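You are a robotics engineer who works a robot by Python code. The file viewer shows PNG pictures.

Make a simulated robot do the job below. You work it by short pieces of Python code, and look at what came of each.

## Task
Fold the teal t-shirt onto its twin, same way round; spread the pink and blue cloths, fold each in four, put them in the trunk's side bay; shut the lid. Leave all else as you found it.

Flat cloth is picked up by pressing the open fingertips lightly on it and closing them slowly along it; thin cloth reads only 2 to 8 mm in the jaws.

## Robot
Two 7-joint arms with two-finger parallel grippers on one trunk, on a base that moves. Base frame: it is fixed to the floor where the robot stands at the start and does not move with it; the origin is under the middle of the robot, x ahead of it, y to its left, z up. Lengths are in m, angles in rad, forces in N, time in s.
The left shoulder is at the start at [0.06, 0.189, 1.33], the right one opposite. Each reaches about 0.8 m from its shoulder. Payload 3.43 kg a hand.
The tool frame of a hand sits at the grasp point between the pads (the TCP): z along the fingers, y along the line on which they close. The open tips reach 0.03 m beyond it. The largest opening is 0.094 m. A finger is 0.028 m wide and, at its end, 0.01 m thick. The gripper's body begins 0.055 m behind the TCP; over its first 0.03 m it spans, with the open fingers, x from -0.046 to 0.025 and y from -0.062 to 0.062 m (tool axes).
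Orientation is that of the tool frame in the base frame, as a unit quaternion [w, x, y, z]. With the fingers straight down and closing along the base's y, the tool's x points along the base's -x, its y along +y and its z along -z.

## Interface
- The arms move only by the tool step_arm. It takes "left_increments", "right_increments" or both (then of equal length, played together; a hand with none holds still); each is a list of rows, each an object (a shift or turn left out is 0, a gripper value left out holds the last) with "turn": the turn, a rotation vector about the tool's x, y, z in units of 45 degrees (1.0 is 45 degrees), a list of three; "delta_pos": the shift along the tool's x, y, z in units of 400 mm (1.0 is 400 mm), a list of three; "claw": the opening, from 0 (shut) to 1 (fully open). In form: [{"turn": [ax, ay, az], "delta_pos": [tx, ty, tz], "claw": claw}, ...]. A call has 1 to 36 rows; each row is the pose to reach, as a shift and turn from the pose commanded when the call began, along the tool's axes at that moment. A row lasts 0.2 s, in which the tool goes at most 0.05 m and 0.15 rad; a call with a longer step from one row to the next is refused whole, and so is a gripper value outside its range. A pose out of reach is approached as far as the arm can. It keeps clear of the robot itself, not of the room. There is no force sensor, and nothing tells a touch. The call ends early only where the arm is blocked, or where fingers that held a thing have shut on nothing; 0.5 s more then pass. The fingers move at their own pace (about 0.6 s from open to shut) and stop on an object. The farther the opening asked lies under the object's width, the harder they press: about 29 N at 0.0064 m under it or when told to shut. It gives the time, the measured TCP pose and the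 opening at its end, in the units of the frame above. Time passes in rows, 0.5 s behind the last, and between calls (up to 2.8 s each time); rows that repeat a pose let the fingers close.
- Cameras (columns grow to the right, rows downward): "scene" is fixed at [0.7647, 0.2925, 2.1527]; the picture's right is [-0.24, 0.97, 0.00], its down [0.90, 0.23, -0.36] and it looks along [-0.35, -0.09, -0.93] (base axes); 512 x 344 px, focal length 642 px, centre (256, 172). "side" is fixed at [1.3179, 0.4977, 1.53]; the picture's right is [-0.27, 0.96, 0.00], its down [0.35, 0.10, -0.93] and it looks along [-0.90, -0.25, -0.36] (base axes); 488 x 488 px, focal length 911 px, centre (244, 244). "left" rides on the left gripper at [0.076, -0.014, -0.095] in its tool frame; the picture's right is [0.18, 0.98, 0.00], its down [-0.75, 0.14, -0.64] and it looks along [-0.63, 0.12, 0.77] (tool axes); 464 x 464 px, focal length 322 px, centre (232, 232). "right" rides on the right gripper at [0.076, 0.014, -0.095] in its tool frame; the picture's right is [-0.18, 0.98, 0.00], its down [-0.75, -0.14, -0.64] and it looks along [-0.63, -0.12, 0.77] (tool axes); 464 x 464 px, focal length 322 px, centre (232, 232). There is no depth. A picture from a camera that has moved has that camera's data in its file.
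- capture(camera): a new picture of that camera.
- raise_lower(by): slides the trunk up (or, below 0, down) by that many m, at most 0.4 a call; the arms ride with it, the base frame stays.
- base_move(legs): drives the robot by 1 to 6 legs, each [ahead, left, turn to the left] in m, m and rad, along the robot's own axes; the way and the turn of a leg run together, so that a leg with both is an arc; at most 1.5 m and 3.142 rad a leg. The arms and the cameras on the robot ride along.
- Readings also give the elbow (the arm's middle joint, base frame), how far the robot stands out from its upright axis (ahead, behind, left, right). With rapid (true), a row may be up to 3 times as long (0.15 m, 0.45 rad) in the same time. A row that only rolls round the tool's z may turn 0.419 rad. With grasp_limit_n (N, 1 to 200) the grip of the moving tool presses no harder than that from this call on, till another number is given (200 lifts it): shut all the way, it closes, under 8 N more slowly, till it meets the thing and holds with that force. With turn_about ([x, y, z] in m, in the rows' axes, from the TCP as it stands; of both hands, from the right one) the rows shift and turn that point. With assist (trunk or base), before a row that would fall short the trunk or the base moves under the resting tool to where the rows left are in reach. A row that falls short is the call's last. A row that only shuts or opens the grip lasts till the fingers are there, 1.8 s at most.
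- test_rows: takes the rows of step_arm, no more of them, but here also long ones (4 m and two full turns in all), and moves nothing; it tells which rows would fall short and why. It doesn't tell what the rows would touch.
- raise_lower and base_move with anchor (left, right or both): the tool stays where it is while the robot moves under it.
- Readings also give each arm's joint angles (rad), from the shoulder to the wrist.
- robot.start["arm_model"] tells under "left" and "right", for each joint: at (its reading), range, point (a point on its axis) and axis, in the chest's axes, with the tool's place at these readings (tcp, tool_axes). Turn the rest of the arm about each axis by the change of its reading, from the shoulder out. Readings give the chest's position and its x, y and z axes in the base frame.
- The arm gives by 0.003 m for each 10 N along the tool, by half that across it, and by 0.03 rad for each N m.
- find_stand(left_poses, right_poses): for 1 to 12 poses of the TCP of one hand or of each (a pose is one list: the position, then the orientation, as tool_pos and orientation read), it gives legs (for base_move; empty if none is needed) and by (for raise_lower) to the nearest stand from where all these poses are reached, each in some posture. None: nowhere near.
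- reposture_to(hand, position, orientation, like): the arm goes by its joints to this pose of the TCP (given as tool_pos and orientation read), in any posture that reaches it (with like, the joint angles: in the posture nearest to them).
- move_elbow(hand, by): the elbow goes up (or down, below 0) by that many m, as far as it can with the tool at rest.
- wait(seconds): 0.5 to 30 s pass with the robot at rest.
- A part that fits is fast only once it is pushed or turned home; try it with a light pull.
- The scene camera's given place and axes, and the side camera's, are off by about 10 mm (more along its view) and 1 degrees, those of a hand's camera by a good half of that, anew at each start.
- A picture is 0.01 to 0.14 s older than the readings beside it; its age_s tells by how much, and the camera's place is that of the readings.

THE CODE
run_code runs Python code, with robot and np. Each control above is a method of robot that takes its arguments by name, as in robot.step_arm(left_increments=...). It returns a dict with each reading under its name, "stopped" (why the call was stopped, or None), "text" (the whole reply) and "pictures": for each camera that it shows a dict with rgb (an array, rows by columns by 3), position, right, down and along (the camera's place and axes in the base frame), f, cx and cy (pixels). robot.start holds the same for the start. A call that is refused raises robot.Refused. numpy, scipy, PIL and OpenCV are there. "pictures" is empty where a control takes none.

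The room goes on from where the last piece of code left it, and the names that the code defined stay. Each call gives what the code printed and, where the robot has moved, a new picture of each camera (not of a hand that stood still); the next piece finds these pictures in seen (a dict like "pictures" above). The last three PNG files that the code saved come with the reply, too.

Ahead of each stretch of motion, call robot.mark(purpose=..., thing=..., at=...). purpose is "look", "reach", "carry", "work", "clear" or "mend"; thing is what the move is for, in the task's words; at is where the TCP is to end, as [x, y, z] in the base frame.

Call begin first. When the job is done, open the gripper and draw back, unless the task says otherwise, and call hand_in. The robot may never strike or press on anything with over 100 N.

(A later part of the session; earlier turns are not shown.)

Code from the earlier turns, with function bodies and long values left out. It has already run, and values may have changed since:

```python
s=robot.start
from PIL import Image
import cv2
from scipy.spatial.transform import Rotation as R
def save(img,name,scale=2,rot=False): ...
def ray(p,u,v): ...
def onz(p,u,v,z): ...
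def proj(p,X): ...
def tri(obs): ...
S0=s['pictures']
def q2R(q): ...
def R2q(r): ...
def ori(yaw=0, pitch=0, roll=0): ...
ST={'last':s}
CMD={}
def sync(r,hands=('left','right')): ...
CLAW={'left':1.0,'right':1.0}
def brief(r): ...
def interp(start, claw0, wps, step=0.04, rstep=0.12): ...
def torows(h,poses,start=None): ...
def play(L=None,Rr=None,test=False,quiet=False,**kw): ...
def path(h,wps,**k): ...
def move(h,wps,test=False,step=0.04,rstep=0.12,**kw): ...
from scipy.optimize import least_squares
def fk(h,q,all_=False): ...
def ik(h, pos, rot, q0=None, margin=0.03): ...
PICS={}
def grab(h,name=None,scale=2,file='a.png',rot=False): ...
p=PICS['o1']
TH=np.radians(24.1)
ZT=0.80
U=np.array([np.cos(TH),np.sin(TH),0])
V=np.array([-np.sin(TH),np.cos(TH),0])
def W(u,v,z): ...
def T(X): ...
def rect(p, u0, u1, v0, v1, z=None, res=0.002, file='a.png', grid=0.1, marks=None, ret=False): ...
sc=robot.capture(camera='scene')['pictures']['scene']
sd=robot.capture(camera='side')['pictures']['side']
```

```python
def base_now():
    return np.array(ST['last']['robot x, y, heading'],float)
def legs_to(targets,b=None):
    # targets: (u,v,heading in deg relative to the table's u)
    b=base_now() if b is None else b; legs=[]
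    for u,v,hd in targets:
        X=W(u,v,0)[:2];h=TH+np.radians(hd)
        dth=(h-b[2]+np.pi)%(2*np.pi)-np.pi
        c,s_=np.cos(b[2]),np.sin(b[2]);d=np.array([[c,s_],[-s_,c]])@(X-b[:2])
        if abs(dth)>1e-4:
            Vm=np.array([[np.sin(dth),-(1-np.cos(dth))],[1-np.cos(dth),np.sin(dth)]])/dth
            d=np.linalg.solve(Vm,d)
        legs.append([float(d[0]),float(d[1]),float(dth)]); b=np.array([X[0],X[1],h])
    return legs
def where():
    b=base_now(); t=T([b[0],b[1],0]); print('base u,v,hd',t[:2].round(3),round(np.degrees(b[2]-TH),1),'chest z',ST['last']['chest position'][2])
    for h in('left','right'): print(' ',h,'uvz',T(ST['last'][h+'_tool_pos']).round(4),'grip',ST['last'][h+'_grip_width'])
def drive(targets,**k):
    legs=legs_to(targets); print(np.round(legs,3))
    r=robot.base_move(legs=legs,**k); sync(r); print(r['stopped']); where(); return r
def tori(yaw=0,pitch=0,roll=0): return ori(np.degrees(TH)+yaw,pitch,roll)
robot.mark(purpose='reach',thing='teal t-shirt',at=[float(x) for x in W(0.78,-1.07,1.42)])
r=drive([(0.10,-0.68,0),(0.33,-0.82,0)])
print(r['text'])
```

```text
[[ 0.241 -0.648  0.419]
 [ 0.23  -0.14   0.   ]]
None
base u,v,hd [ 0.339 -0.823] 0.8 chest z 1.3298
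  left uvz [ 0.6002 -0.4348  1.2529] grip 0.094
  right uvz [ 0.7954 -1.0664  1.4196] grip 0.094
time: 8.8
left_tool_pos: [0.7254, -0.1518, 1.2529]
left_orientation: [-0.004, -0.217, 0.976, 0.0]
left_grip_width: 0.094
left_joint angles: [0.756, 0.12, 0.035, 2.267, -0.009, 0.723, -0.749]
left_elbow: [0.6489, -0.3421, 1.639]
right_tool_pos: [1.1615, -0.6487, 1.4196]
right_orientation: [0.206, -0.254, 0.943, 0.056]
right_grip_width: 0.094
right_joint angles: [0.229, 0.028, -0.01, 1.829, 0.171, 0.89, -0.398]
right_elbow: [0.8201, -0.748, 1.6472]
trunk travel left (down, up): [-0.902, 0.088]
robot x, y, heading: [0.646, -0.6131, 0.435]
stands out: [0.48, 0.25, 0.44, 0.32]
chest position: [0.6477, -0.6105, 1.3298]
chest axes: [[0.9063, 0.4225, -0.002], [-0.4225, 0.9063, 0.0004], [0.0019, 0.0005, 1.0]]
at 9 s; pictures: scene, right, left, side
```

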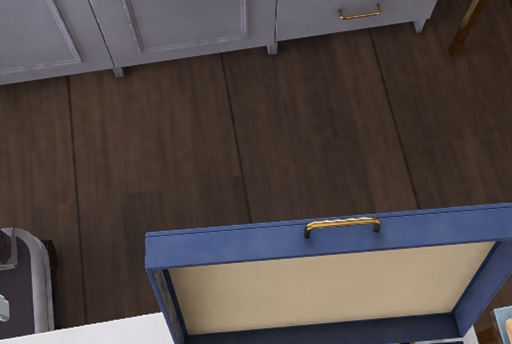

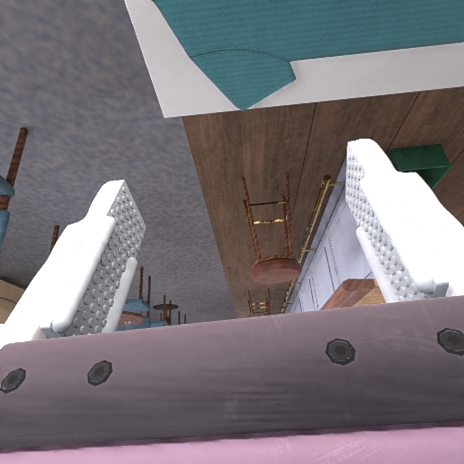

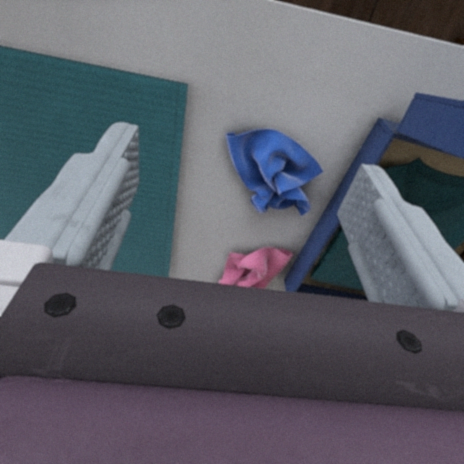

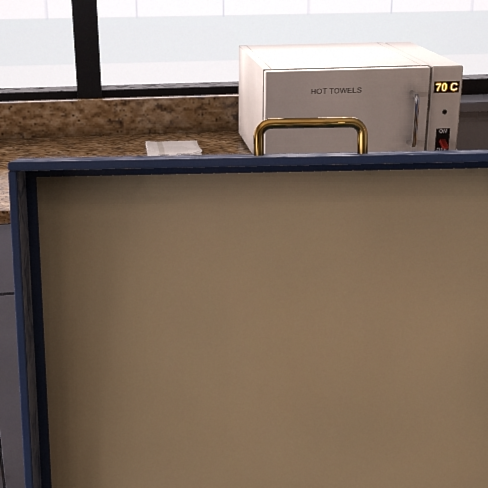

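```python
PICS['r2']=seen['right'];PICS['l2']=seen['left']
save(PICS['l2']['rgb'],'a.png',2)
rect(PICS['l2'],0.5,1.4,-0.9,0.4,res=0.00125,file='b.png')
def both(Lw,Rw,test=False,step=0.04,rstep=0.12,**kw):
    # waypoints of the two hands are matched one by one and played in step
    L=[];Rr=[];sl=(CMD['left'],CLAW['left']);sr=(CMD['right'],CLAW['right'])
    for a,b in zip(Lw,Rw):
        a=list(a)+[None]*(3-len(a));b=list(b)+[None]*(3-len(b))
        n=max(len(interp(sl[0],sl[1],[a],step,rstep)),len(interp(sr[0],sr[1],[b],step,rstep)))
        pa=interp(sl[0],sl[1],[a[:3]+[n]],step,rstep);pb=interp(sr[0],sr[1],[b[:3]+[n]],step,rstep)
        L+=pa;Rr+=pb;sl=(pa[-1][:2],pa[-1][2]);sr=(pb[-1][:2],pb[-1][2])
    return play(L,Rr,test=test,**kw)
both([(W(0.88,-0.36,1.24),tori(70,15))],[(W(0.68,-1.02,1.28),tori(0,0))],test=True);
```

```text
every row is in reach
at 9 s; pictures: scene, side, a.png, b.png
```

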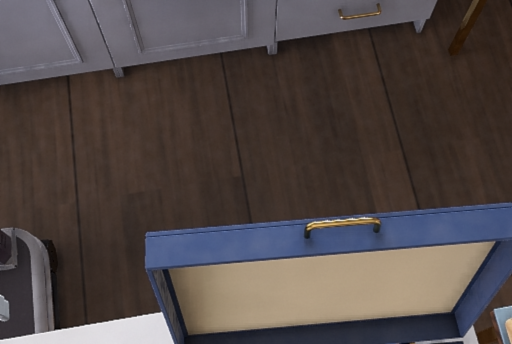

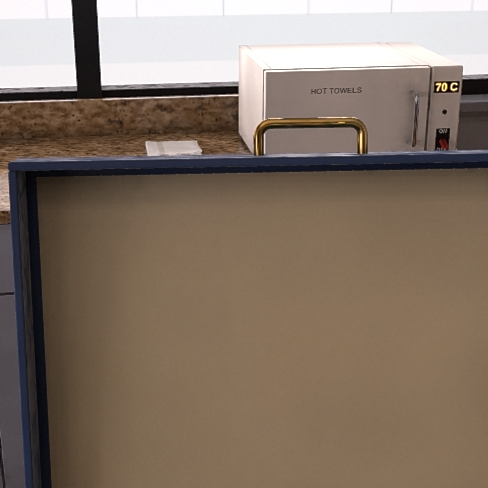

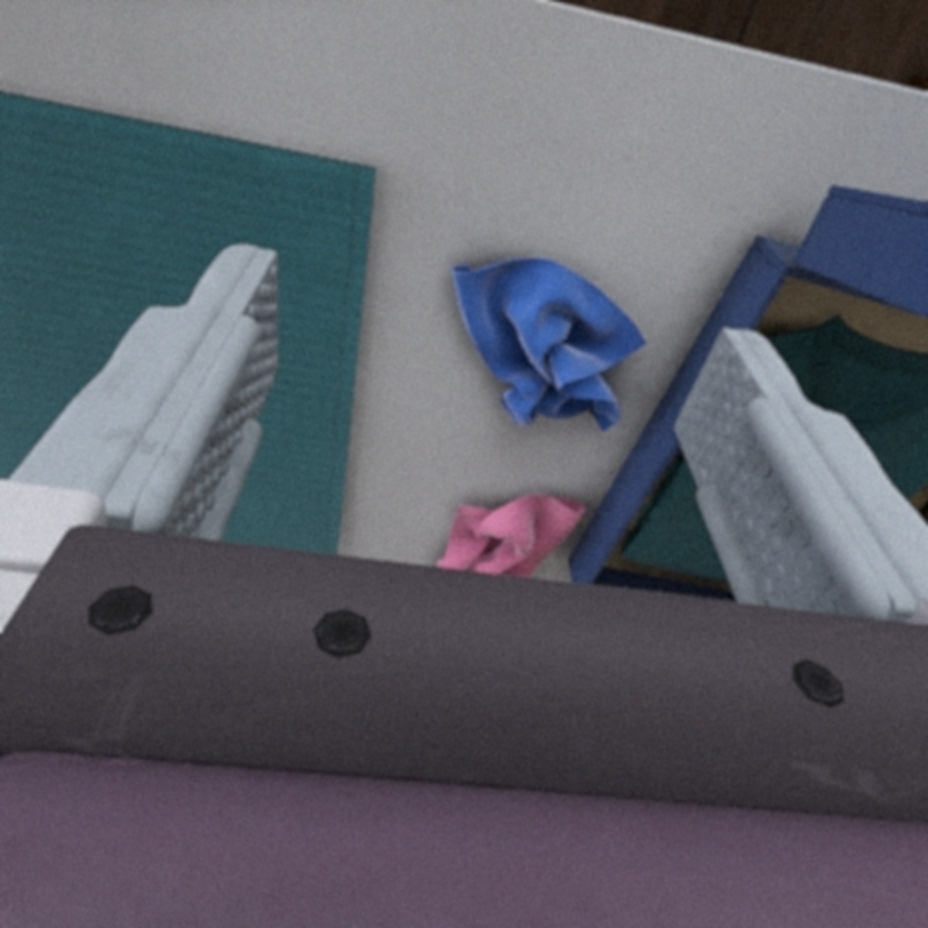

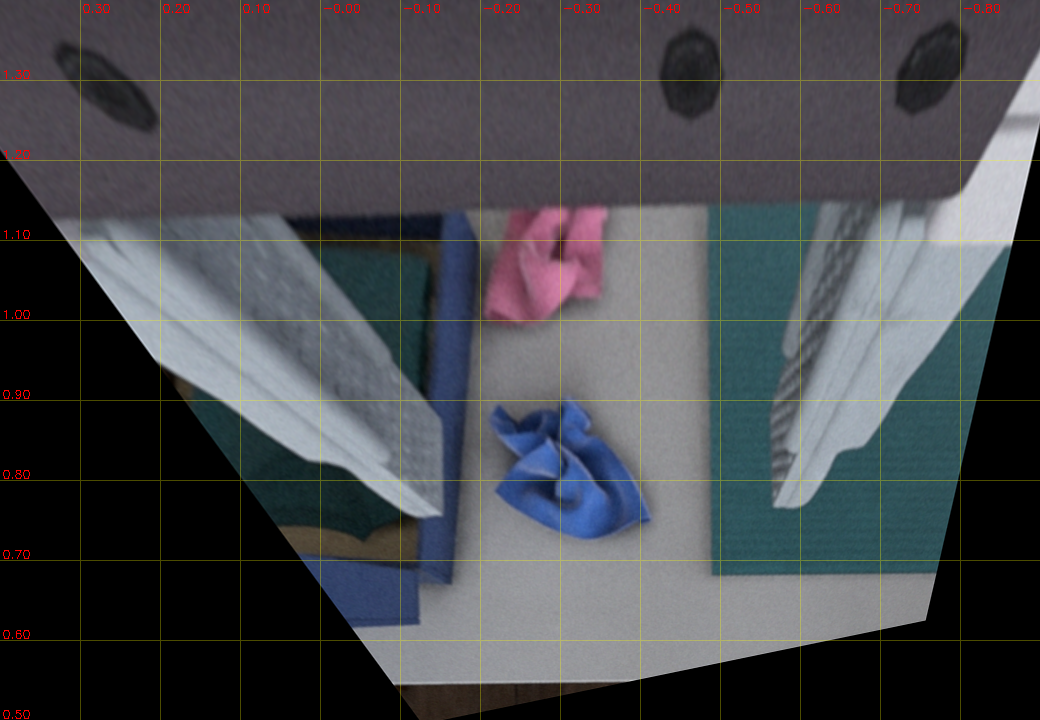

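```python
robot.mark(purpose='look',thing='twin t-shirt in the trunk',at=[float(x) for x in W(0.88,-0.36,1.24)])
r=both([(W(0.88,-0.36,1.24),tori(70,15))],[(W(0.68,-1.02,1.28),tori(0,0))])
def grab(h,name=None,scale=2,file='a.png',rot=False):
    rr=robot.capture(camera=h);p=rr['pictures'][h]
    if h in('left','right'):
        p['hand']=h;p['tp']=np.array(ST['last'][h+'_tool_pos']);p['tq']=ST['last'][h+'_orientation'];p['base']=base_now()
    if name: PICS[name]=p
    if file: save(p['rgb'],file,scale,rot)
    return p
grab('left','l3',file='a.png');grab('right','r3',file='b.png');
```

```text
t 11.5 stopped None base [0.646, -0.6131, 0.435] chest z 1.3297
  left [0.9482, 0.0313, 1.2408] [-0.087, 0.727, -0.674, -0.097] grip 0.094 q [0.433, 0.852, -0.093, 1.26, -0.227, 0.948, 0.894] cmd [0.9503 0.0307 1.24  ]
  right [1.0347, -0.6528, 1.2808] [0.003, -0.208, 0.978, 0.001] grip 0.094 q [0.054, -0.044, 0.171, 2.176, 0.002, 0.829, -0.038] cmd [ 1.0372 -0.6534  1.28  ]
at 11 s; pictures: scene, right, left, side, a.png, b.png
```

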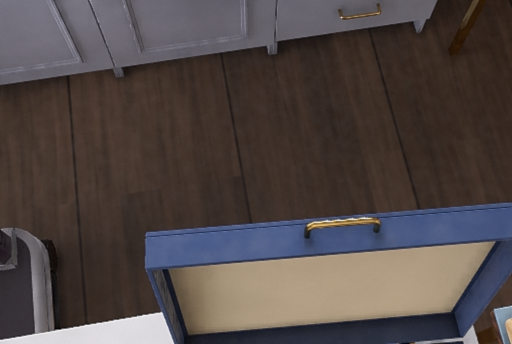

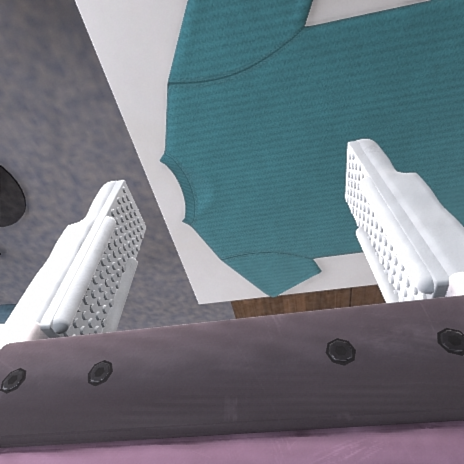

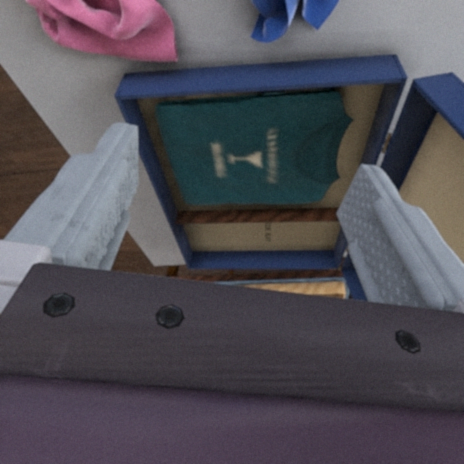

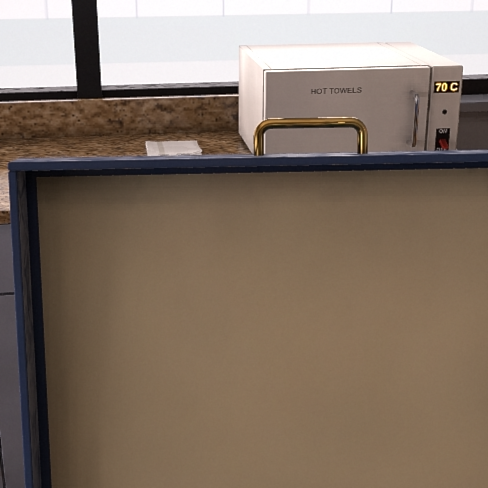

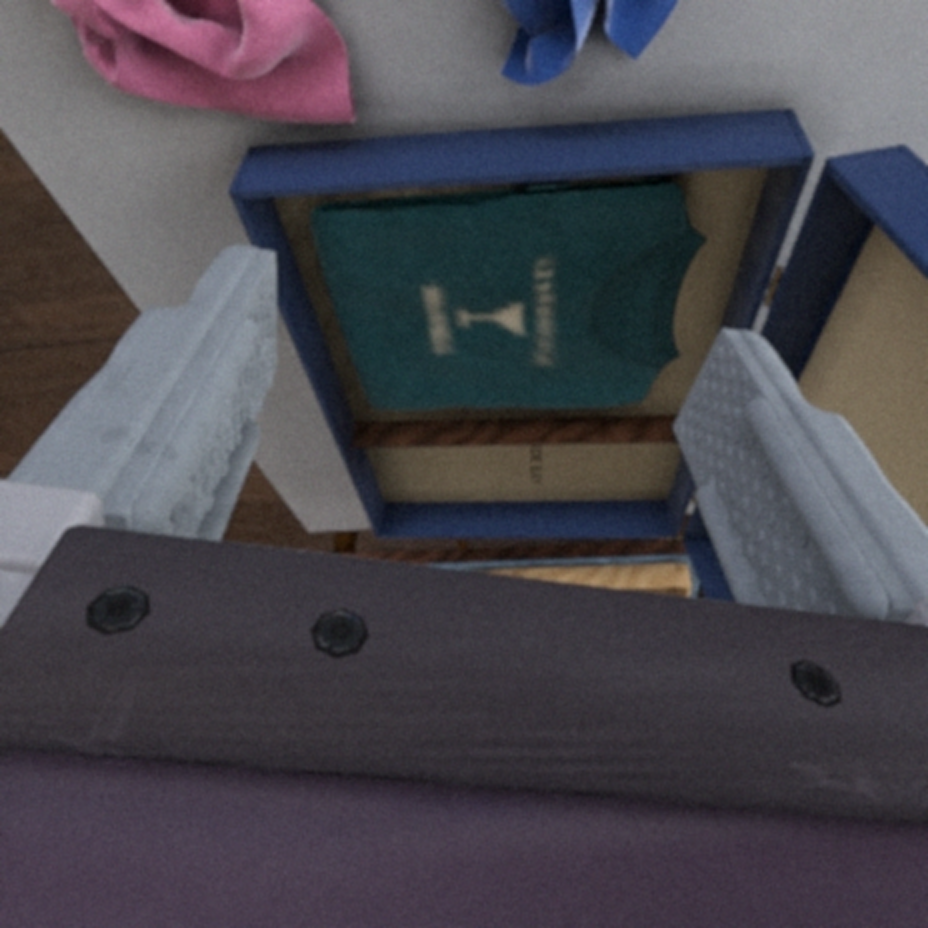

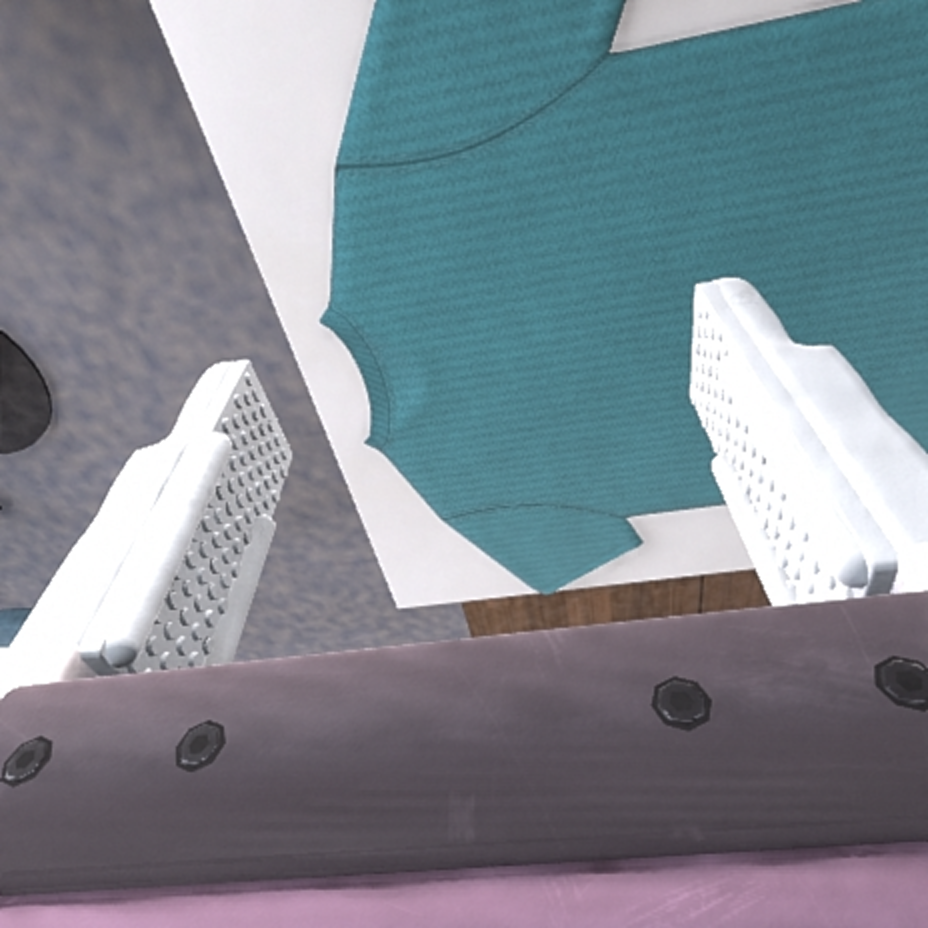

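```python
rect(PICS['l3'],0.55,1.4,-0.4,0.55,z=0.82,res=0.001,file='a.png')
rect(PICS['r3'],0.55,1.45,-1.35,-0.45,res=0.001,file='b.png')
rect(PICS['r2'],0.9,1.45,-1.35,-0.35,res=0.001,file='c.png')
```

```text
at 11 s; pictures: a.png, b.png, c.png
```

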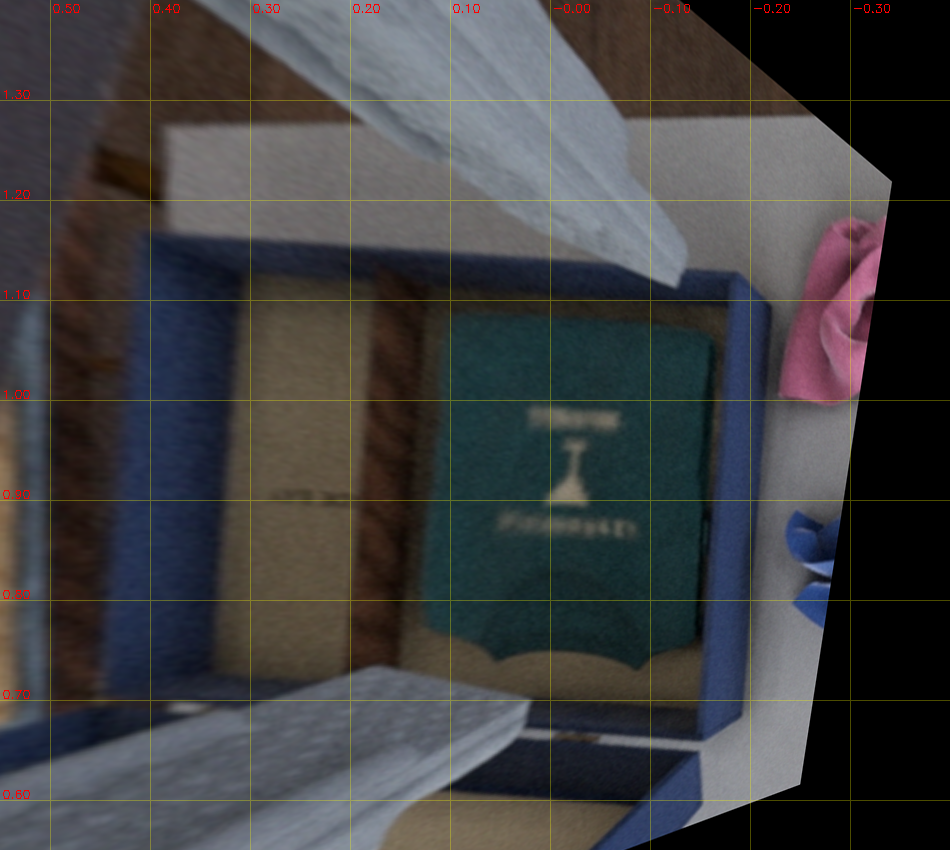

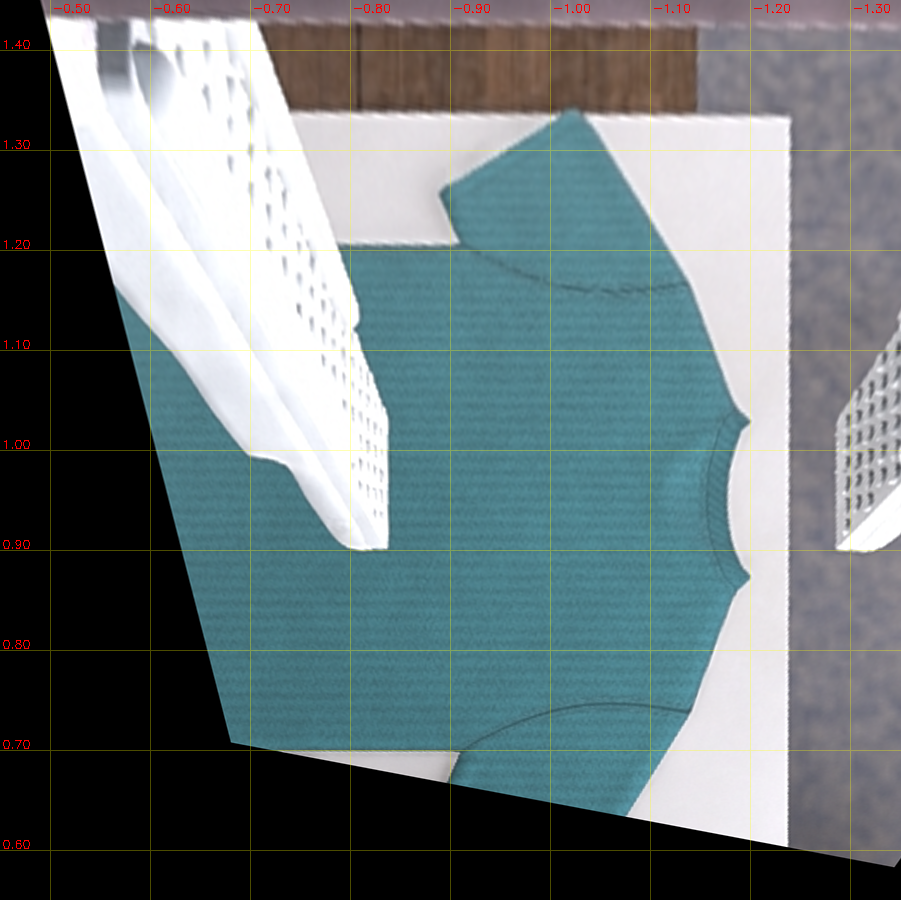

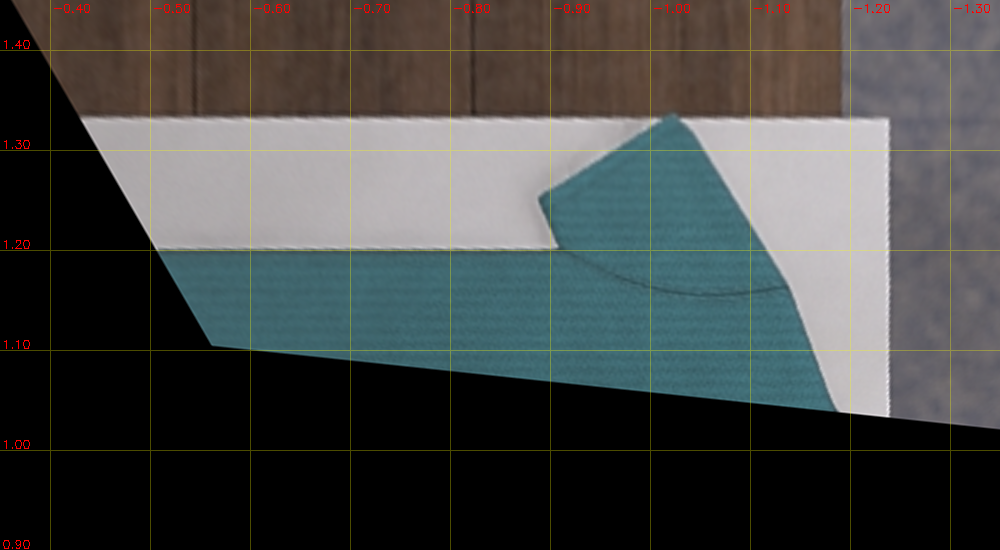

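```python
PICS['r0']=S0['right'];PICS['l0']=S0['left']
for k in PICS: PICS[k]['hand']='right' if k[0] in 'ro' else 'left'
def crops(items,file='a.png',half=20,sc=6,cols=5,gain=1.0):
    tiles=[]
    for k,u,v in items:
        im=PICS[k]['rgb'] if isinstance(k,str) else k['rgb']
        M=np.array([[sc,0,-(u-half)*sc+ (sc-1)/2],[0,sc,-(v-half)*sc+(sc-1)/2]],float)
        t=cv2.warpAffine(np.ascontiguousarray(im),M,(2*half*sc,2*half*sc),flags=cv2.INTER_CUBIC)
        t=np.clip(t*gain,0,255).astype(np.uint8)
        c=half*sc
        for a,b in[((c-12,c),(c-4,c)),((c+4,c),(c+12,c)),((c,c-12),(c,c-4)),((c,c+4),(c,c+12))]: cv2.line(t,a,b,(255,0,0),1)
        cv2.putText(t,'%s %.1f %.1f'%(k if isinstance(k,str) else '',u,v),(3,14),0,0.45,(255,255,0),1)
        tiles.append(t)
    while len(tiles)%cols: tiles.append(tiles[0]*0)
    Image.fromarray(np.vstack([np.hstack(tiles[i:i+cols]) for i in range(0,len(tiles),cols)])).save(file)
OBS={
'hemN':[('r0',401,579),('o1',524,120),('l2',375,168)],
'bluetip':[('r0',479,590),('o1',607,135),('l2',453,268)],
'bluecor':[('o1',788,76),('l2',646,342)],
'pinkcor':[('o1',807,210),('l2',586,508),('l3',355,121)],
'tabFR':[('o1',348,472),('r2',329,236),('r3',398,608)],
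'slvF':[('o1',456,417),('r2',592,156),('r3',642,542)],
'pitF':[('o1',440,409),('r2',580,124),('r3',626,519)],
'shF':[('r2',378,114),('r3',447,519)],
'shN':[('o1',166,331),('r3',336,166)],
'pitN':[('o1',252,260),('r3',610,53)],
'trFR':[('o1',833,281),('l2',570,563),('l3',248,149)],
'trBR':[('l2',757,237),('l3',792,110)],
'lidR':[('r0',616,465),('l2',833,186),('l3',903,146)],
}
OBS={k:[(a,b/2,c/2) for a,b,c in v] for k,v in OBS.items()}
it=[x for v in OBS.values() for x in v]
crops(it[:20],'a.png');crops(it[20:],'b.png')
FING={'right':[(246,361),(291,457),(697,285),(692,392)],'left':[(277,252),(277,357),(724,329),(674,426)]}
crops([('r0',a/2,b/2) for a,b in FING['right']]+[('l2',a/2,b/2) for a,b in FING['left']],'c.png',cols=4,half=25)
```

```text
at 11 s; pictures: a.png, b.png, c.png
```

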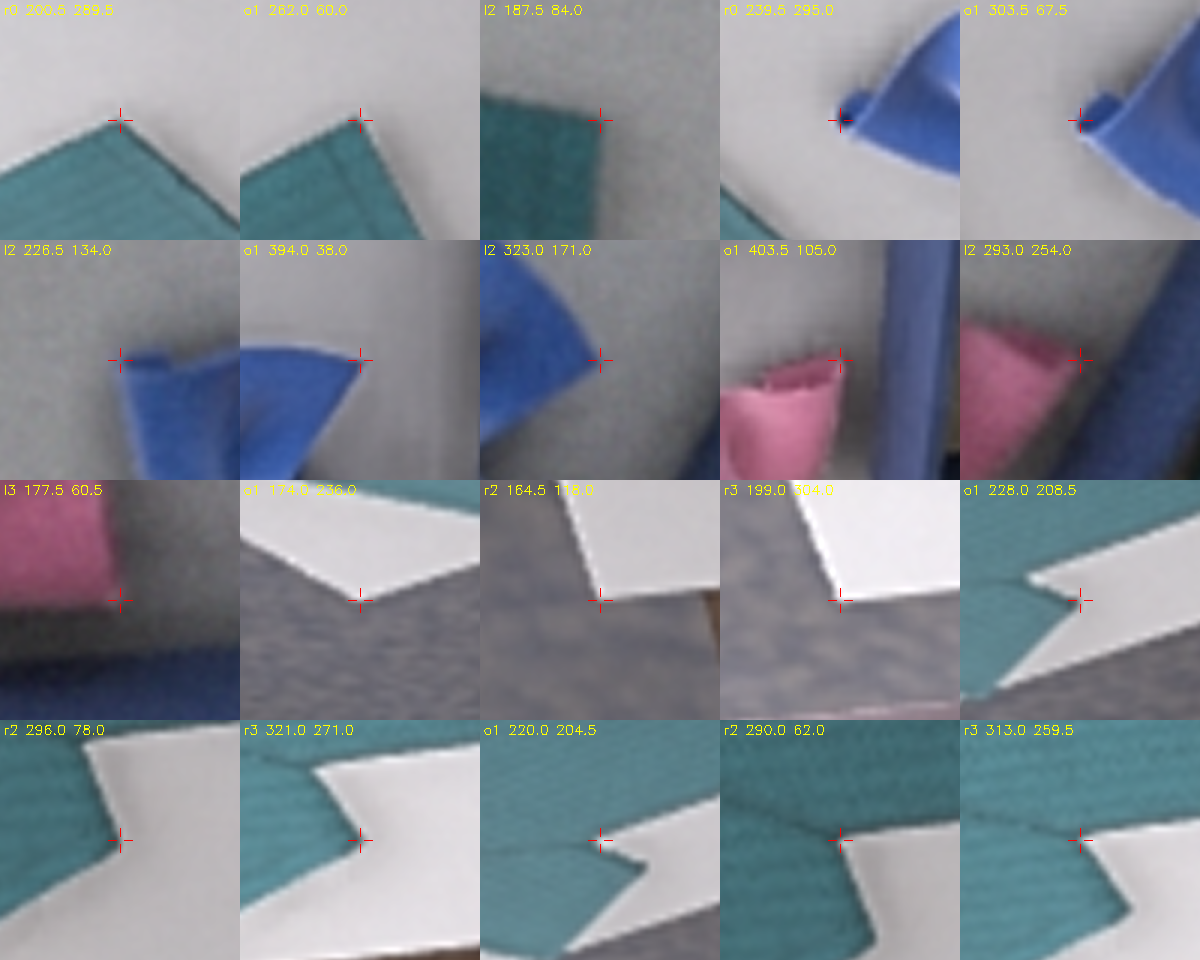

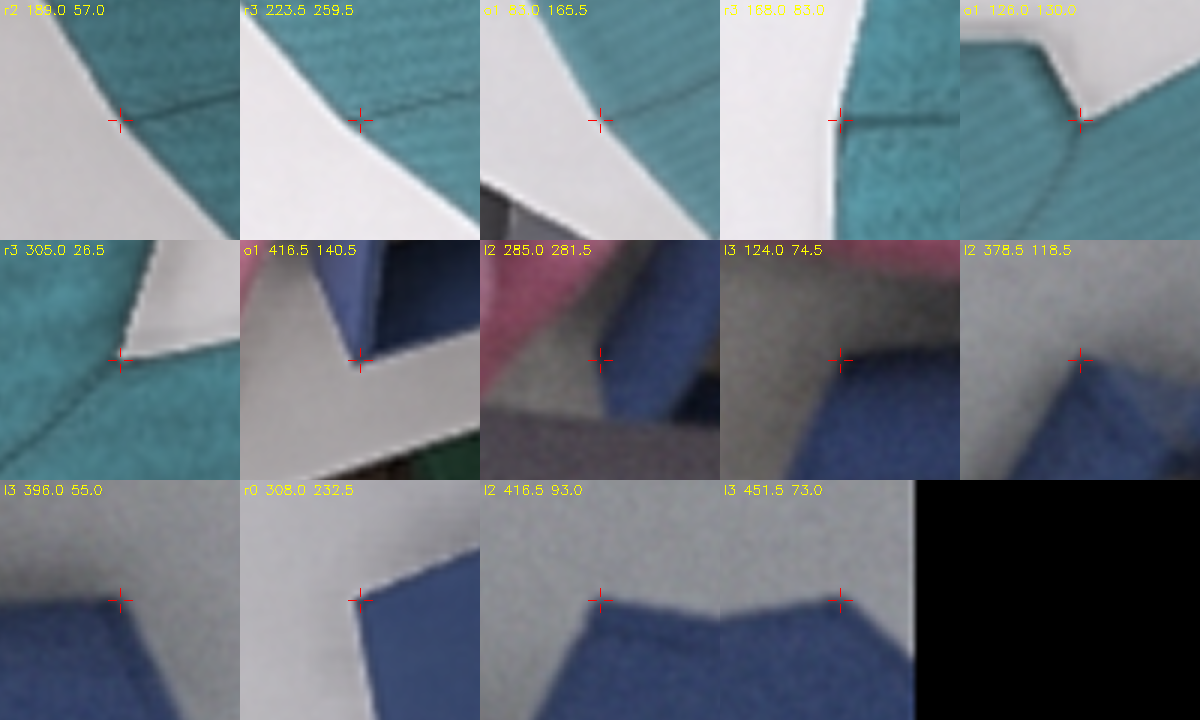

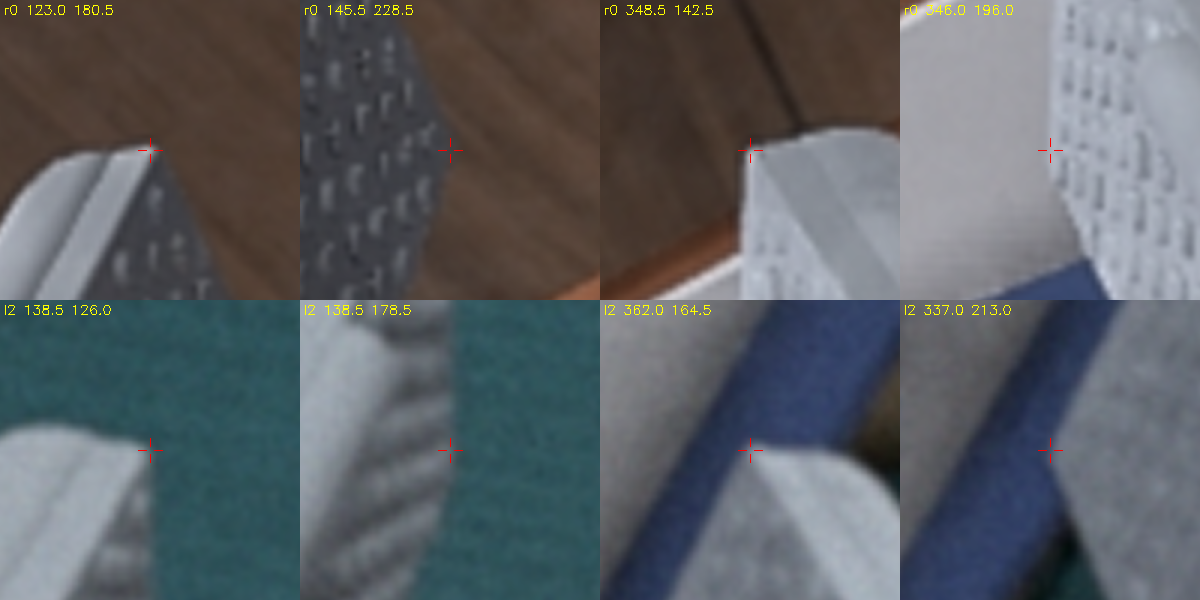

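```python
OBS['trFR']=OBS['trFR'][1:]
FING={'right':[(123.3,180.3),(145.5,227),(348,142.5),(346,198.5)],'left':[(138.5,125.5),(138.5,180),(361.5,164),(337,213)]}
# nominal camera in tool frame
NOM={}
for h in('left','right'):
    p=S0[h];rt=q2R(s[h+'_orientation'])
    NOM[h]=(np.array([0.076,-0.014 if h=='left' else 0.014,-0.095]),rt.inv().as_matrix()@np.stack([p['right'],p['down'],p['along']],1))
    print(h,rt.inv().apply(p['position']-np.array(s[h+'_tool_pos'])).round(4),NOM[h][1].round(3))
CAL={'left':np.zeros(6),'right':np.zeros(6)}
def corr(p,c=None,e=None):
    c=CAL[p['hand']] if c is None else c
    if e is not None: c=c+e
    Rm=np.stack([p['right'],p['down'],p['along']],1)
    pos=p['position']+Rm@c[:3];R2=Rm@R.from_rotvec(c[3:]).as_matrix()
    q=dict(p);q.update(position=pos,right=R2[:,0],down=R2[:,1],along=R2[:,2]);return q
ONT={'hemN':0.003,'tabFR':0,'slvF':0.003,'pitF':0.003,'shF':0.003,'shN':0.003,'pitN':0.003,'trFR':0,'trBR':0}
EDG={'N':[('o1',242.5,0),('o1',10,145.5),('r0',137.5,275),('r0',464,97.5),('l2',275,0),('l2',464,46),('l0',0,190),('l0',374,102.5)],
     'F':[('o1',464,142.5),('o1',174,236),('r3',199,304),('r3',378,285),('l3',0,65),('l3',67.5,152.5),('l3',154,265)]}
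def ba(verbose=True,zprior=None):
    names=list(OBS);pics=sorted({a for v in OBS.values() for a,_,_ in v}|{a for v in EDG.values() for a,_,_ in v})
    X0=np.array([tri([(corr(PICS[a]),b,c) for a,b,c in OBS[n]])[0] for n in names])
    x0=np.r_[CAL['left'],CAL['right'],ZT,TH,0.568,1.34,0.011,0.03,0.047,np.zeros(6*len(pics)),X0.ravel()]
    def f(x,show=False):
        cal={'left':x[:6],'right':x[6:12]};zt,th,un,uf,fw,fz,fy=x[12:19]
        E=x[19:19+6*len(pics)].reshape(-1,6);X=x[19+6*len(pics):].reshape(-1,3)
        C={k:corr(PICS[k],cal[PICS[k]['hand']],E[i]) for i,k in enumerate(pics)}
        res=[]
        for n,P in zip(names,X):
            for a,b,c in OBS[n]:
                e=proj(C[a],P)[0]-(b,c);res+=list(e/0.7)
                if show and np.abs(e).max()>1.2: print(n,a,e.round(1))
            if n in ONT: res.append((P[2]-zt-ONT[n])/0.002)
        Uu=np.array([np.cos(th),np.sin(th),0])
        for k,uu in(('N',un),('F',uf)):
            for a,b,c in EDG[k]: res.append((onz(C[a],b,c,zt)@Uu-uu)/0.003)
        for h in cal:
            q=corr({'hand':h,'position':NOM[h][0],'right':NOM[h][1][:,0],'down':NOM[h][1][:,1],'along':NOM[h][1][:,2],'f':321.7,'cx':232,'cy':232},cal[h])
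            e=proj(q,[[fw,-fy,fz],[-fw,-fy,fz],[fw,fy,fz],[-fw,fy,fz]])-np.array(FING[h]);res+=list(e.ravel()/1.0)
            if show: print(h,'finger res',e.round(1).ravel())
            res+=list(cal[h][:3]/0.005)+list(cal[h][3:]/0.009)
        res+=[(fw-0.012)/0.003,(fz-0.03)/0.001,(fy-0.047)/0.001]
        res+=list((E[:,:3]/0.002).ravel())+list((E[:,3:]/0.004).ravel())
        if zprior: res.append((zt-zprior)/0.001)
        return np.array(res)
    o=least_squares(f,x0,loss='soft_l1');x=o.x;f(x,True)
    cov=np.linalg.pinv(o.jac.T@o.jac)
    print('cost',o.cost,'L',x[:6].round(4),'R',x[6:12].round(4));print('zt,th,un,uf,fw,fz,fy',x[12].round(4),np.degrees(x[13]).round(2),x[14:19].round(4),'sd zt',np.sqrt(cov[12,12]).round(4))
    for n,P in zip(names,x[19+6*len(pics):].reshape(-1,3)): print(n,T(P).round(3),end='; ')
    return x
x=ba()
```

```text
left [ 0.0757 -0.0145 -0.0946] [[ 0.183 -0.753 -0.632]
 [ 0.983  0.141  0.116]
 [ 0.002 -0.643  0.766]]
right [ 0.0769  0.014  -0.0953] [[-0.184 -0.754 -0.631]
 [ 0.983 -0.14  -0.12 ]
 [ 0.002 -0.642  0.767]]
shF r3 [-2.  0.]
left finger res [-0.3 -0.3  0.3  1.6 -0.4 -0.1  0.3 -0.6]
right finger res [ 0.3 -0.3 -0.3  0.2  0.3  0.6 -0.4 -0.2]
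cost 15.252242769770156 L [-0.005   0.0041  0.0007 -0.009  -0.0119 -0.0008] R [-0.001  -0.001   0.0015  0.0053 -0.003  -0.0056]
zt,th,un,uf,fw,fz,fy 0.7987 24.26 [0.5602 1.3223 0.0135 0.0299 0.048 ] sd zt 0.0038
hemN [ 0.695 -0.5    0.801]; bluetip [ 0.764 -0.423  0.805]; bluecor [ 0.804 -0.226  0.798]; pinkcor [ 1.021 -0.217  0.807]; tabFR [ 1.326 -1.239  0.799]; slvF [ 1.24  -0.894  0.802]; pitF [ 1.196 -0.912  0.801]; shF [ 1.157 -1.139  0.802]; shN [ 0.733 -1.144  0.802]; pitN [ 0.693 -0.916  0.802]; trFR [ 1.122 -0.204  0.799]; trBR [ 0.687 -0.171  0.799]; lidR [ 0.626 -0.166  0.858];
at 11 s; pictures: none, as the robot has not moved
```

```python
CAL['left']=x[:6].copy();CAL['right']=x[6:12].copy()
def C(k): return corr(PICS[k] if isinstance(k,str) else k)
def pt(k,u,v,z=None,sc=2): return T(onz(C(k),u/sc,v/sc,ZT if z is None else z)).round(3)
rect(C('l3'),0.55,1.4,-0.4,0.55,z=0.82,res=0.001,file='a.png')
rect(C('o1'),0.5,1.4,-1.3,-0.1,res=0.001,file='b.png')
for n,(u,v) in dict(colN=(320,321),colF=(364,443),shN=(336,166),shF=(443,519),pitN=(610,53),pitF=(626,519),slvF=(642,542),tipF=(548,595)).items(): print(n,pt('r3',u,v,0.802))
for n,(u,v) in dict(hemN=(524,120),hemF=(637,339),tipN=(117,235),slvN=(238,235)).items(): print(n,pt('o1',u,v,0.802))
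for z in(0.81,0.82,0.83): print(z,[pt('l3',u,v,z)[:2] for u,v in[(705,240),(679,353),(313,210),(368,405),(678,184),(640,402)]])
print('rim',[tri([(C('l3'),a/2,b/2),(C(k),c/2,d/2)]) for a,b,k,c,d in [(231,192,'o1',833,281),(812,157,'l2',800,247)]])
```

```text
colN [ 0.867 -1.201  0.802]
colF [ 1.021 -1.201  0.802]
shN [ 0.733 -1.142  0.802]
shF [ 1.156 -1.138  0.802]
pitN [ 0.694 -0.914  0.802]
pitF [ 1.196 -0.913  0.802]
slvF [ 1.242 -0.894  0.802]
tipF [ 1.328 -1.024  0.802]
hemN [ 0.696 -0.502  0.802]
hemF [ 1.19  -0.502  0.802]
tipN [ 0.566 -1.033  0.802]
slvN [ 0.65  -0.902  0.802]
0.81 [array([ 0.74 , -0.068]), array([0.75 , 0.074]), array([ 1.083, -0.147]), array([1.114, 0.12 ]), array([ 0.769, -0.126]), array([0.788, 0.151])]
0.82 [array([ 0.743, -0.075]), array([0.752, 0.064]), array([ 1.079, -0.153]), array([1.109, 0.108]), array([ 0.771, -0.133]), array([0.789, 0.139])]
0.83 [array([ 0.745, -0.083]), array([0.755, 0.053]), array([ 1.074, -0.159]), array([1.104, 0.097]), array([ 0.773, -0.139]), array([0.791, 0.127])]
rim [(array([1.1024, 0.2659, 0.8694]), array([0.0007, 0.0007])), (array([0.678 , 0.1398, 0.8314]), array([0.0006, 0.0006]))]
at 11 s; pictures: a.png, b.png
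```

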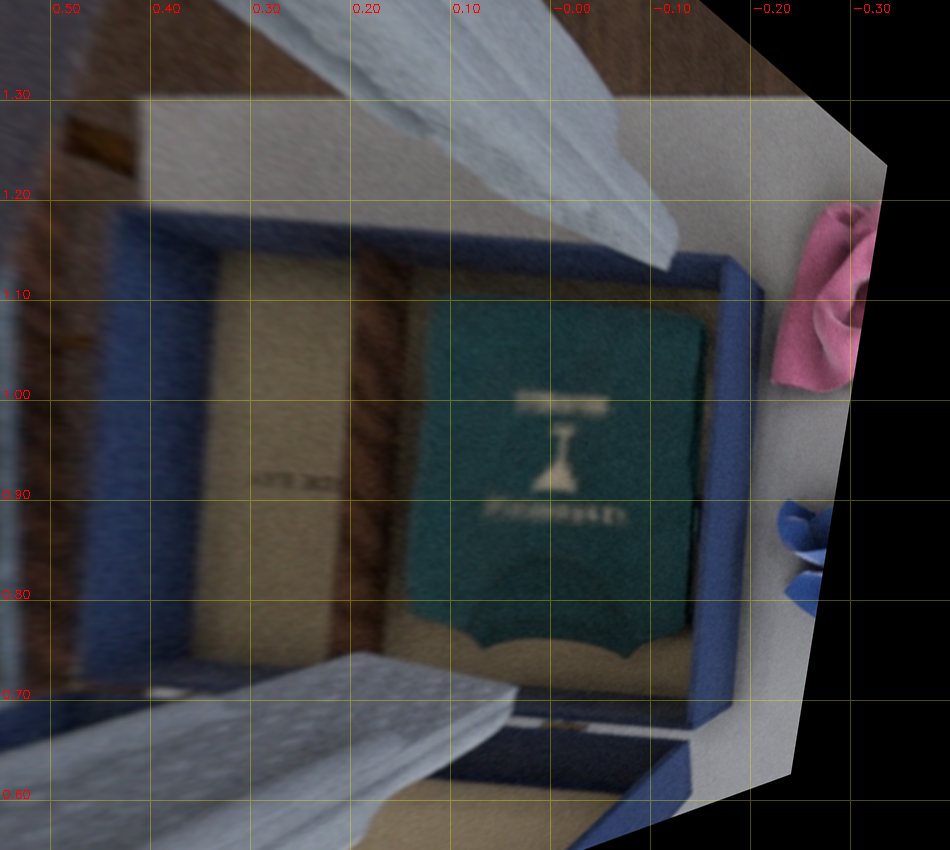

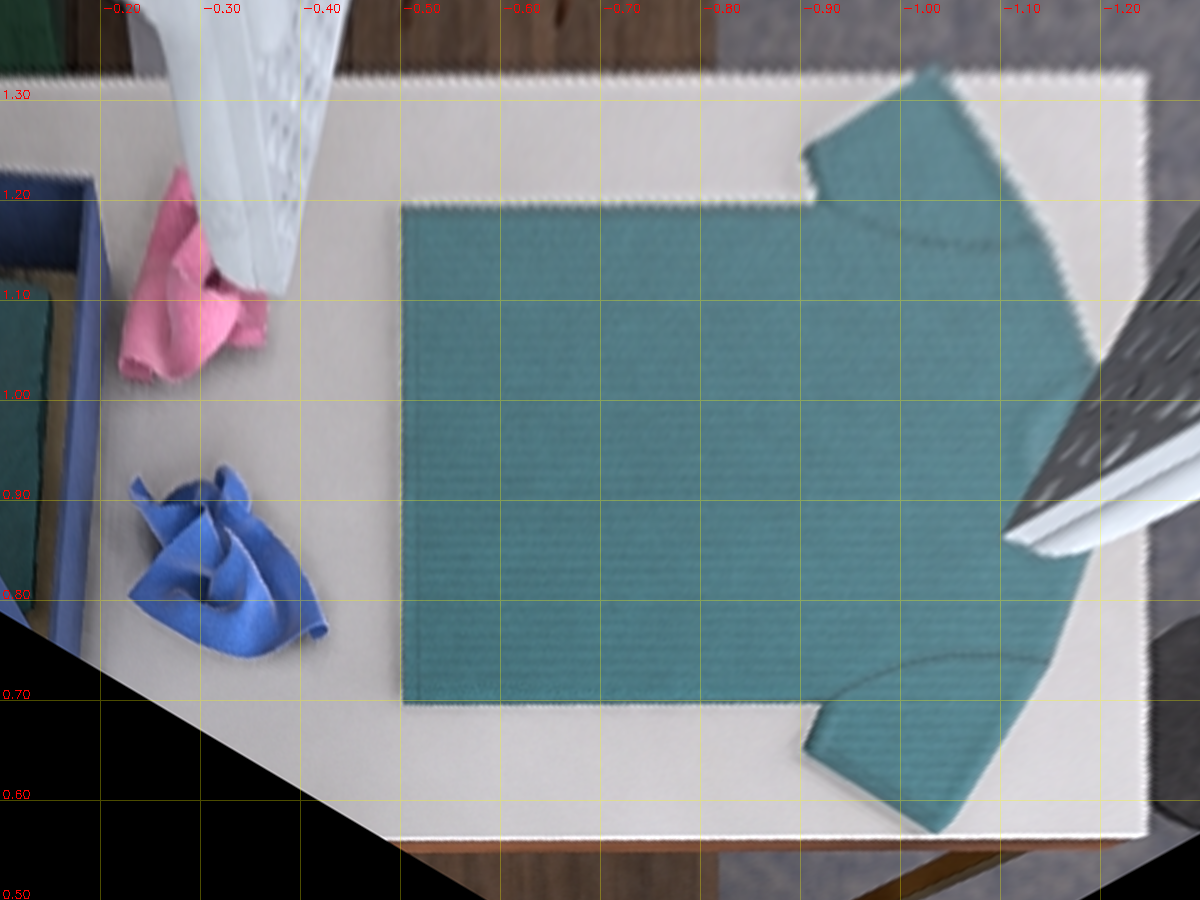

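```python
def chest(u,v,hd,z): return W(u,v,z),R.from_euler('z',TH+np.radians(hd))
def reach(h,poses,st,q0=None,show=False):
    cp,cr=chest(*st);q=q0;worst=0;qs=[]
    for p,r in poses:
        q,ep,er=ik(h,cr.inv().apply(p-cp),cr.inv()*r,q);worst=max(worst,ep+0.2*er);qs.append(q)
        if show: print(T(p).round(3),q.round(2),round(ep,4),round(er,3),'elbow',fk(h,q,True)[2][3].round(2))
    return worst,qs
for z in(1.10,1.15,1.2,1.25,1.3):
    out=[]
    for d in(0.54,0.56,0.58,0.60,0.62,0.64):
        out.append(round(reach('right',[(W(d,-0.22,0.84),tori(90))],(0,0,0,z),q0=[0,1,0,1,0,0.9,-1.5])[0],3))
    print(z,out)
for z in(1.15,1.2,1.25):
    print(z);reach('right',[(W(u,-1.025,zz),tori(90)) for u,zz in[(0.6,0.83),(0.68,0.95),(0.8,1.0),(0.93,0.95),(1.0,0.845)]],(0.39,-0.79,0,z),show=True)
```

```text
1.1 [np.float64(0.0), np.float64(0.0), np.float64(0.0), np.float64(0.0), np.float64(0.009), np.float64(0.023)]
1.15 [np.float64(0.0), np.float64(0.0), np.float64(0.0), np.float64(0.0), np.float64(0.003), np.float64(0.018)]
1.2 [np.float64(0.0), np.float64(0.0), np.float64(0.0), np.float64(0.0), np.float64(0.003), np.float64(0.019)]
1.25 [np.float64(0.0), np.float64(0.0), np.float64(0.0), np.float64(0.0), np.float64(0.009), np.float64(0.027)]
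1.3 [np.float64(0.0), np.float64(0.0), np.float64(0.0), np.float64(0.006), np.float64(0.024), np.float64(0.042)]
1.15
[ 0.6   -1.025  0.83 ] [ 0.29 -0.25  1.6   1.8  -1.31  0.   -0.55] 0.0001 0.0 elbow [ 0.18 -0.23  0.16]
[ 0.68  -1.025  0.95 ] [ 0.19 -0.28  1.09  1.92 -0.    0.42 -1.76] 0.0 0.0 elbow [ 0.15 -0.21  0.24]
[ 0.8   -1.025  1.   ] [ 0.13  0.02  0.86  1.53 -0.    0.73 -1.7 ] 0.0 0.0 elbow [ 0.21 -0.21  0.23]
[ 0.93  -1.025  0.95 ] [ 0.09  0.61  0.62  1.03 -0.    0.88 -1.66] 0.0 0.0 elbow [ 0.31 -0.21  0.15]
[ 1.    -1.025  0.845] [ 0.08  1.29  0.13  0.79 -0.    0.93 -1.65] 0.0001 0.0 elbow [ 0.37 -0.22  0.03]
1.2
[ 0.6   -1.025  0.83 ] [ 0.29  0.59  1.01  2.    0.   -0.46 -1.86] 0.0001 0.0 elbow [ 0.29 -0.26  0.09]
[ 0.68  -1.025  0.95 ] [ 0.19  0.23  0.69  2.16 -0.02  0.06 -1.75] 0.0 0.0 elbow [ 0.24 -0.23  0.22]
[ 0.8   -1.025  1.   ] [ 0.13  0.37  0.47  1.83 -0.    0.48 -1.7 ] 0.0 0.0 elbow [ 0.26 -0.22  0.23]
[ 0.93  -1.025  0.95 ] [ 0.09  0.87  0.28  1.28 -0.    0.71 -1.66] 0.0 0.0 elbow [ 0.34 -0.22  0.14]
[ 1.    -1.025  0.845] [ 0.08  1.47  0.05  0.72 -0.    0.9  -1.65] 0.0001 0.0 elbow [ 0.38 -0.22 -0.01]
1.25
[ 0.6   -1.025  0.83 ] [ 0.29  0.82  0.99  1.85  0.   -0.52 -1.86] 0.0001 0.0 elbow [ 0.31 -0.27  0.04]
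[ 0.68  -1.025  0.95 ] [ 0.19  0.43  0.73  2.08  0.01 -0.09 -1.78] 0.0 0.0 elbow [ 0.28 -0.23  0.18]
[ 0.8   -1.025  1.   ] [ 0.13  0.5   0.49  1.8  -0.    0.35 -1.7 ] 0.0 0.0 elbow [ 0.29 -0.22  0.2 ]
[ 0.93  -1.025  0.95 ] [ 0.09  0.99  0.27  1.24 -0.    0.63 -1.66] 0.0 0.0 elbow [ 0.35 -0.22  0.1 ]
[ 1.    -1.025  0.845] [ 0.08  1.75 -0.15  0.62 -0.    0.93 -1.65] 0.0004 0.001 elbow [ 0.37 -0.22 -0.07]
at 11 s; pictures: none, as the robot has not moved
```

```python
robot.mark(purpose='reach',thing='teal t-shirt, near hem corner and sleeve',at=[float(x) for x in W(0.72,-0.527,0.87)])
r=drive([(0.395,-0.80,0)])
r=robot.raise_lower(by=-0.12);sync(r);where()
OP=lambda w:w/0.094
both([(W(0.724,-0.527,0.96),tori(90),OP(0.06)),(W(0.724,-0.527,0.83),None,None)],[(W(0.60,-1.025,0.96),tori(90),OP(0.06)),(W(0.60,-1.025,0.83),None,None)],test=True);
```

```text
[[ 0.056  0.023 -0.014]]
None
base u,v,hd [ 0.395 -0.8  ] -0.5 chest z 1.3297
  left uvz [ 0.9456 -0.3425  1.2379] grip 0.094
  right uvz [ 0.7349 -0.9991  1.2799] grip 0.094
base u,v,hd [ 0.395 -0.8  ] -0.5 chest z 1.2095
  left uvz [ 0.9416 -0.344   1.1204] grip 0.094
  right uvz [ 0.7312 -1.0005  1.1611] grip 0.094
right hand would fall short: row 12, 13, 14, 15, 16, 17, 18 (row 12: the arm would meet the robot's body; short by 0.006 m and 0.035 rad; another posture of the arm reaches the last pose; with assist the robot looks for a place from which the rows are in reach)
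at 15 s; pictures: scene, right, left, side
```

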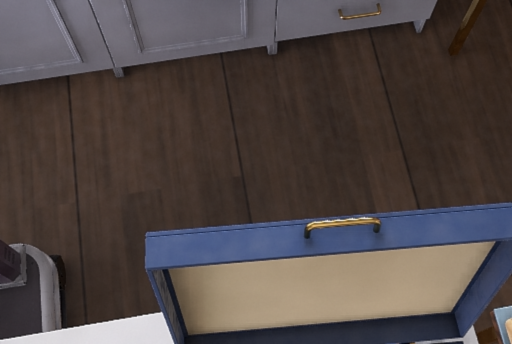

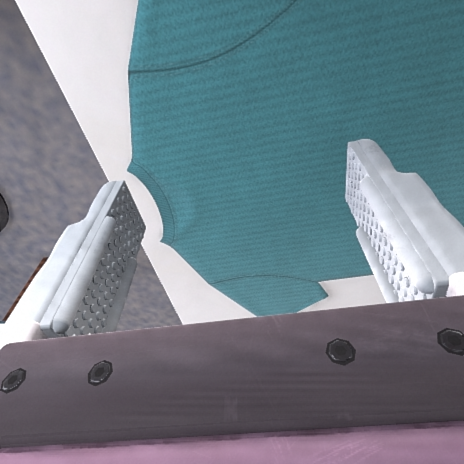

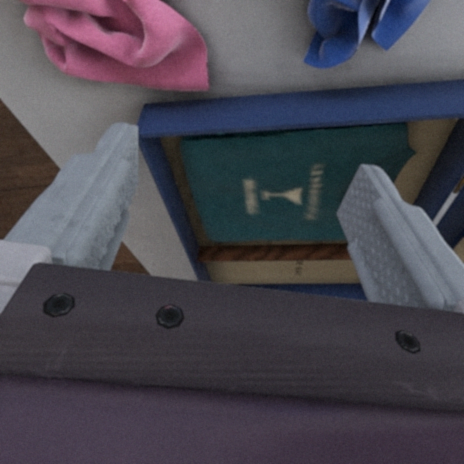

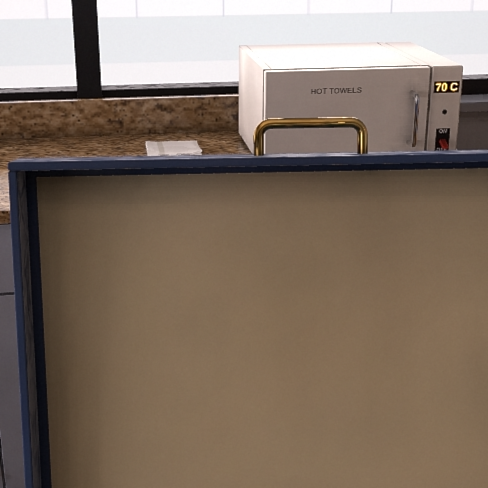

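```python
grab('left','l4',file=None);grab('right','r4',file=None)
for uu in(0.60,0.61,0.62):
    print(uu);move('right',[(W(0.68,-1.025,0.93),tori(90),OP(0.06)),(W(uu,-1.025,0.86),None,None),(W(uu,-1.025,0.828),None,None),(W(uu+0.025,-1.025,0.828),None,None),(W(0.68,-1.025,0.93),None,None),(W(0.8,-1.025,0.98),None,None),(W(0.93,-1.025,0.93),None,None),(W(0.995,-1.025,0.845),None,None)],test=True,step=0.1,rstep=0.3);
```

```text
0.6
every row is in reach
0.61
every row is in reach
0.62
every row is in reach
at 15 s; pictures: scene, side
```

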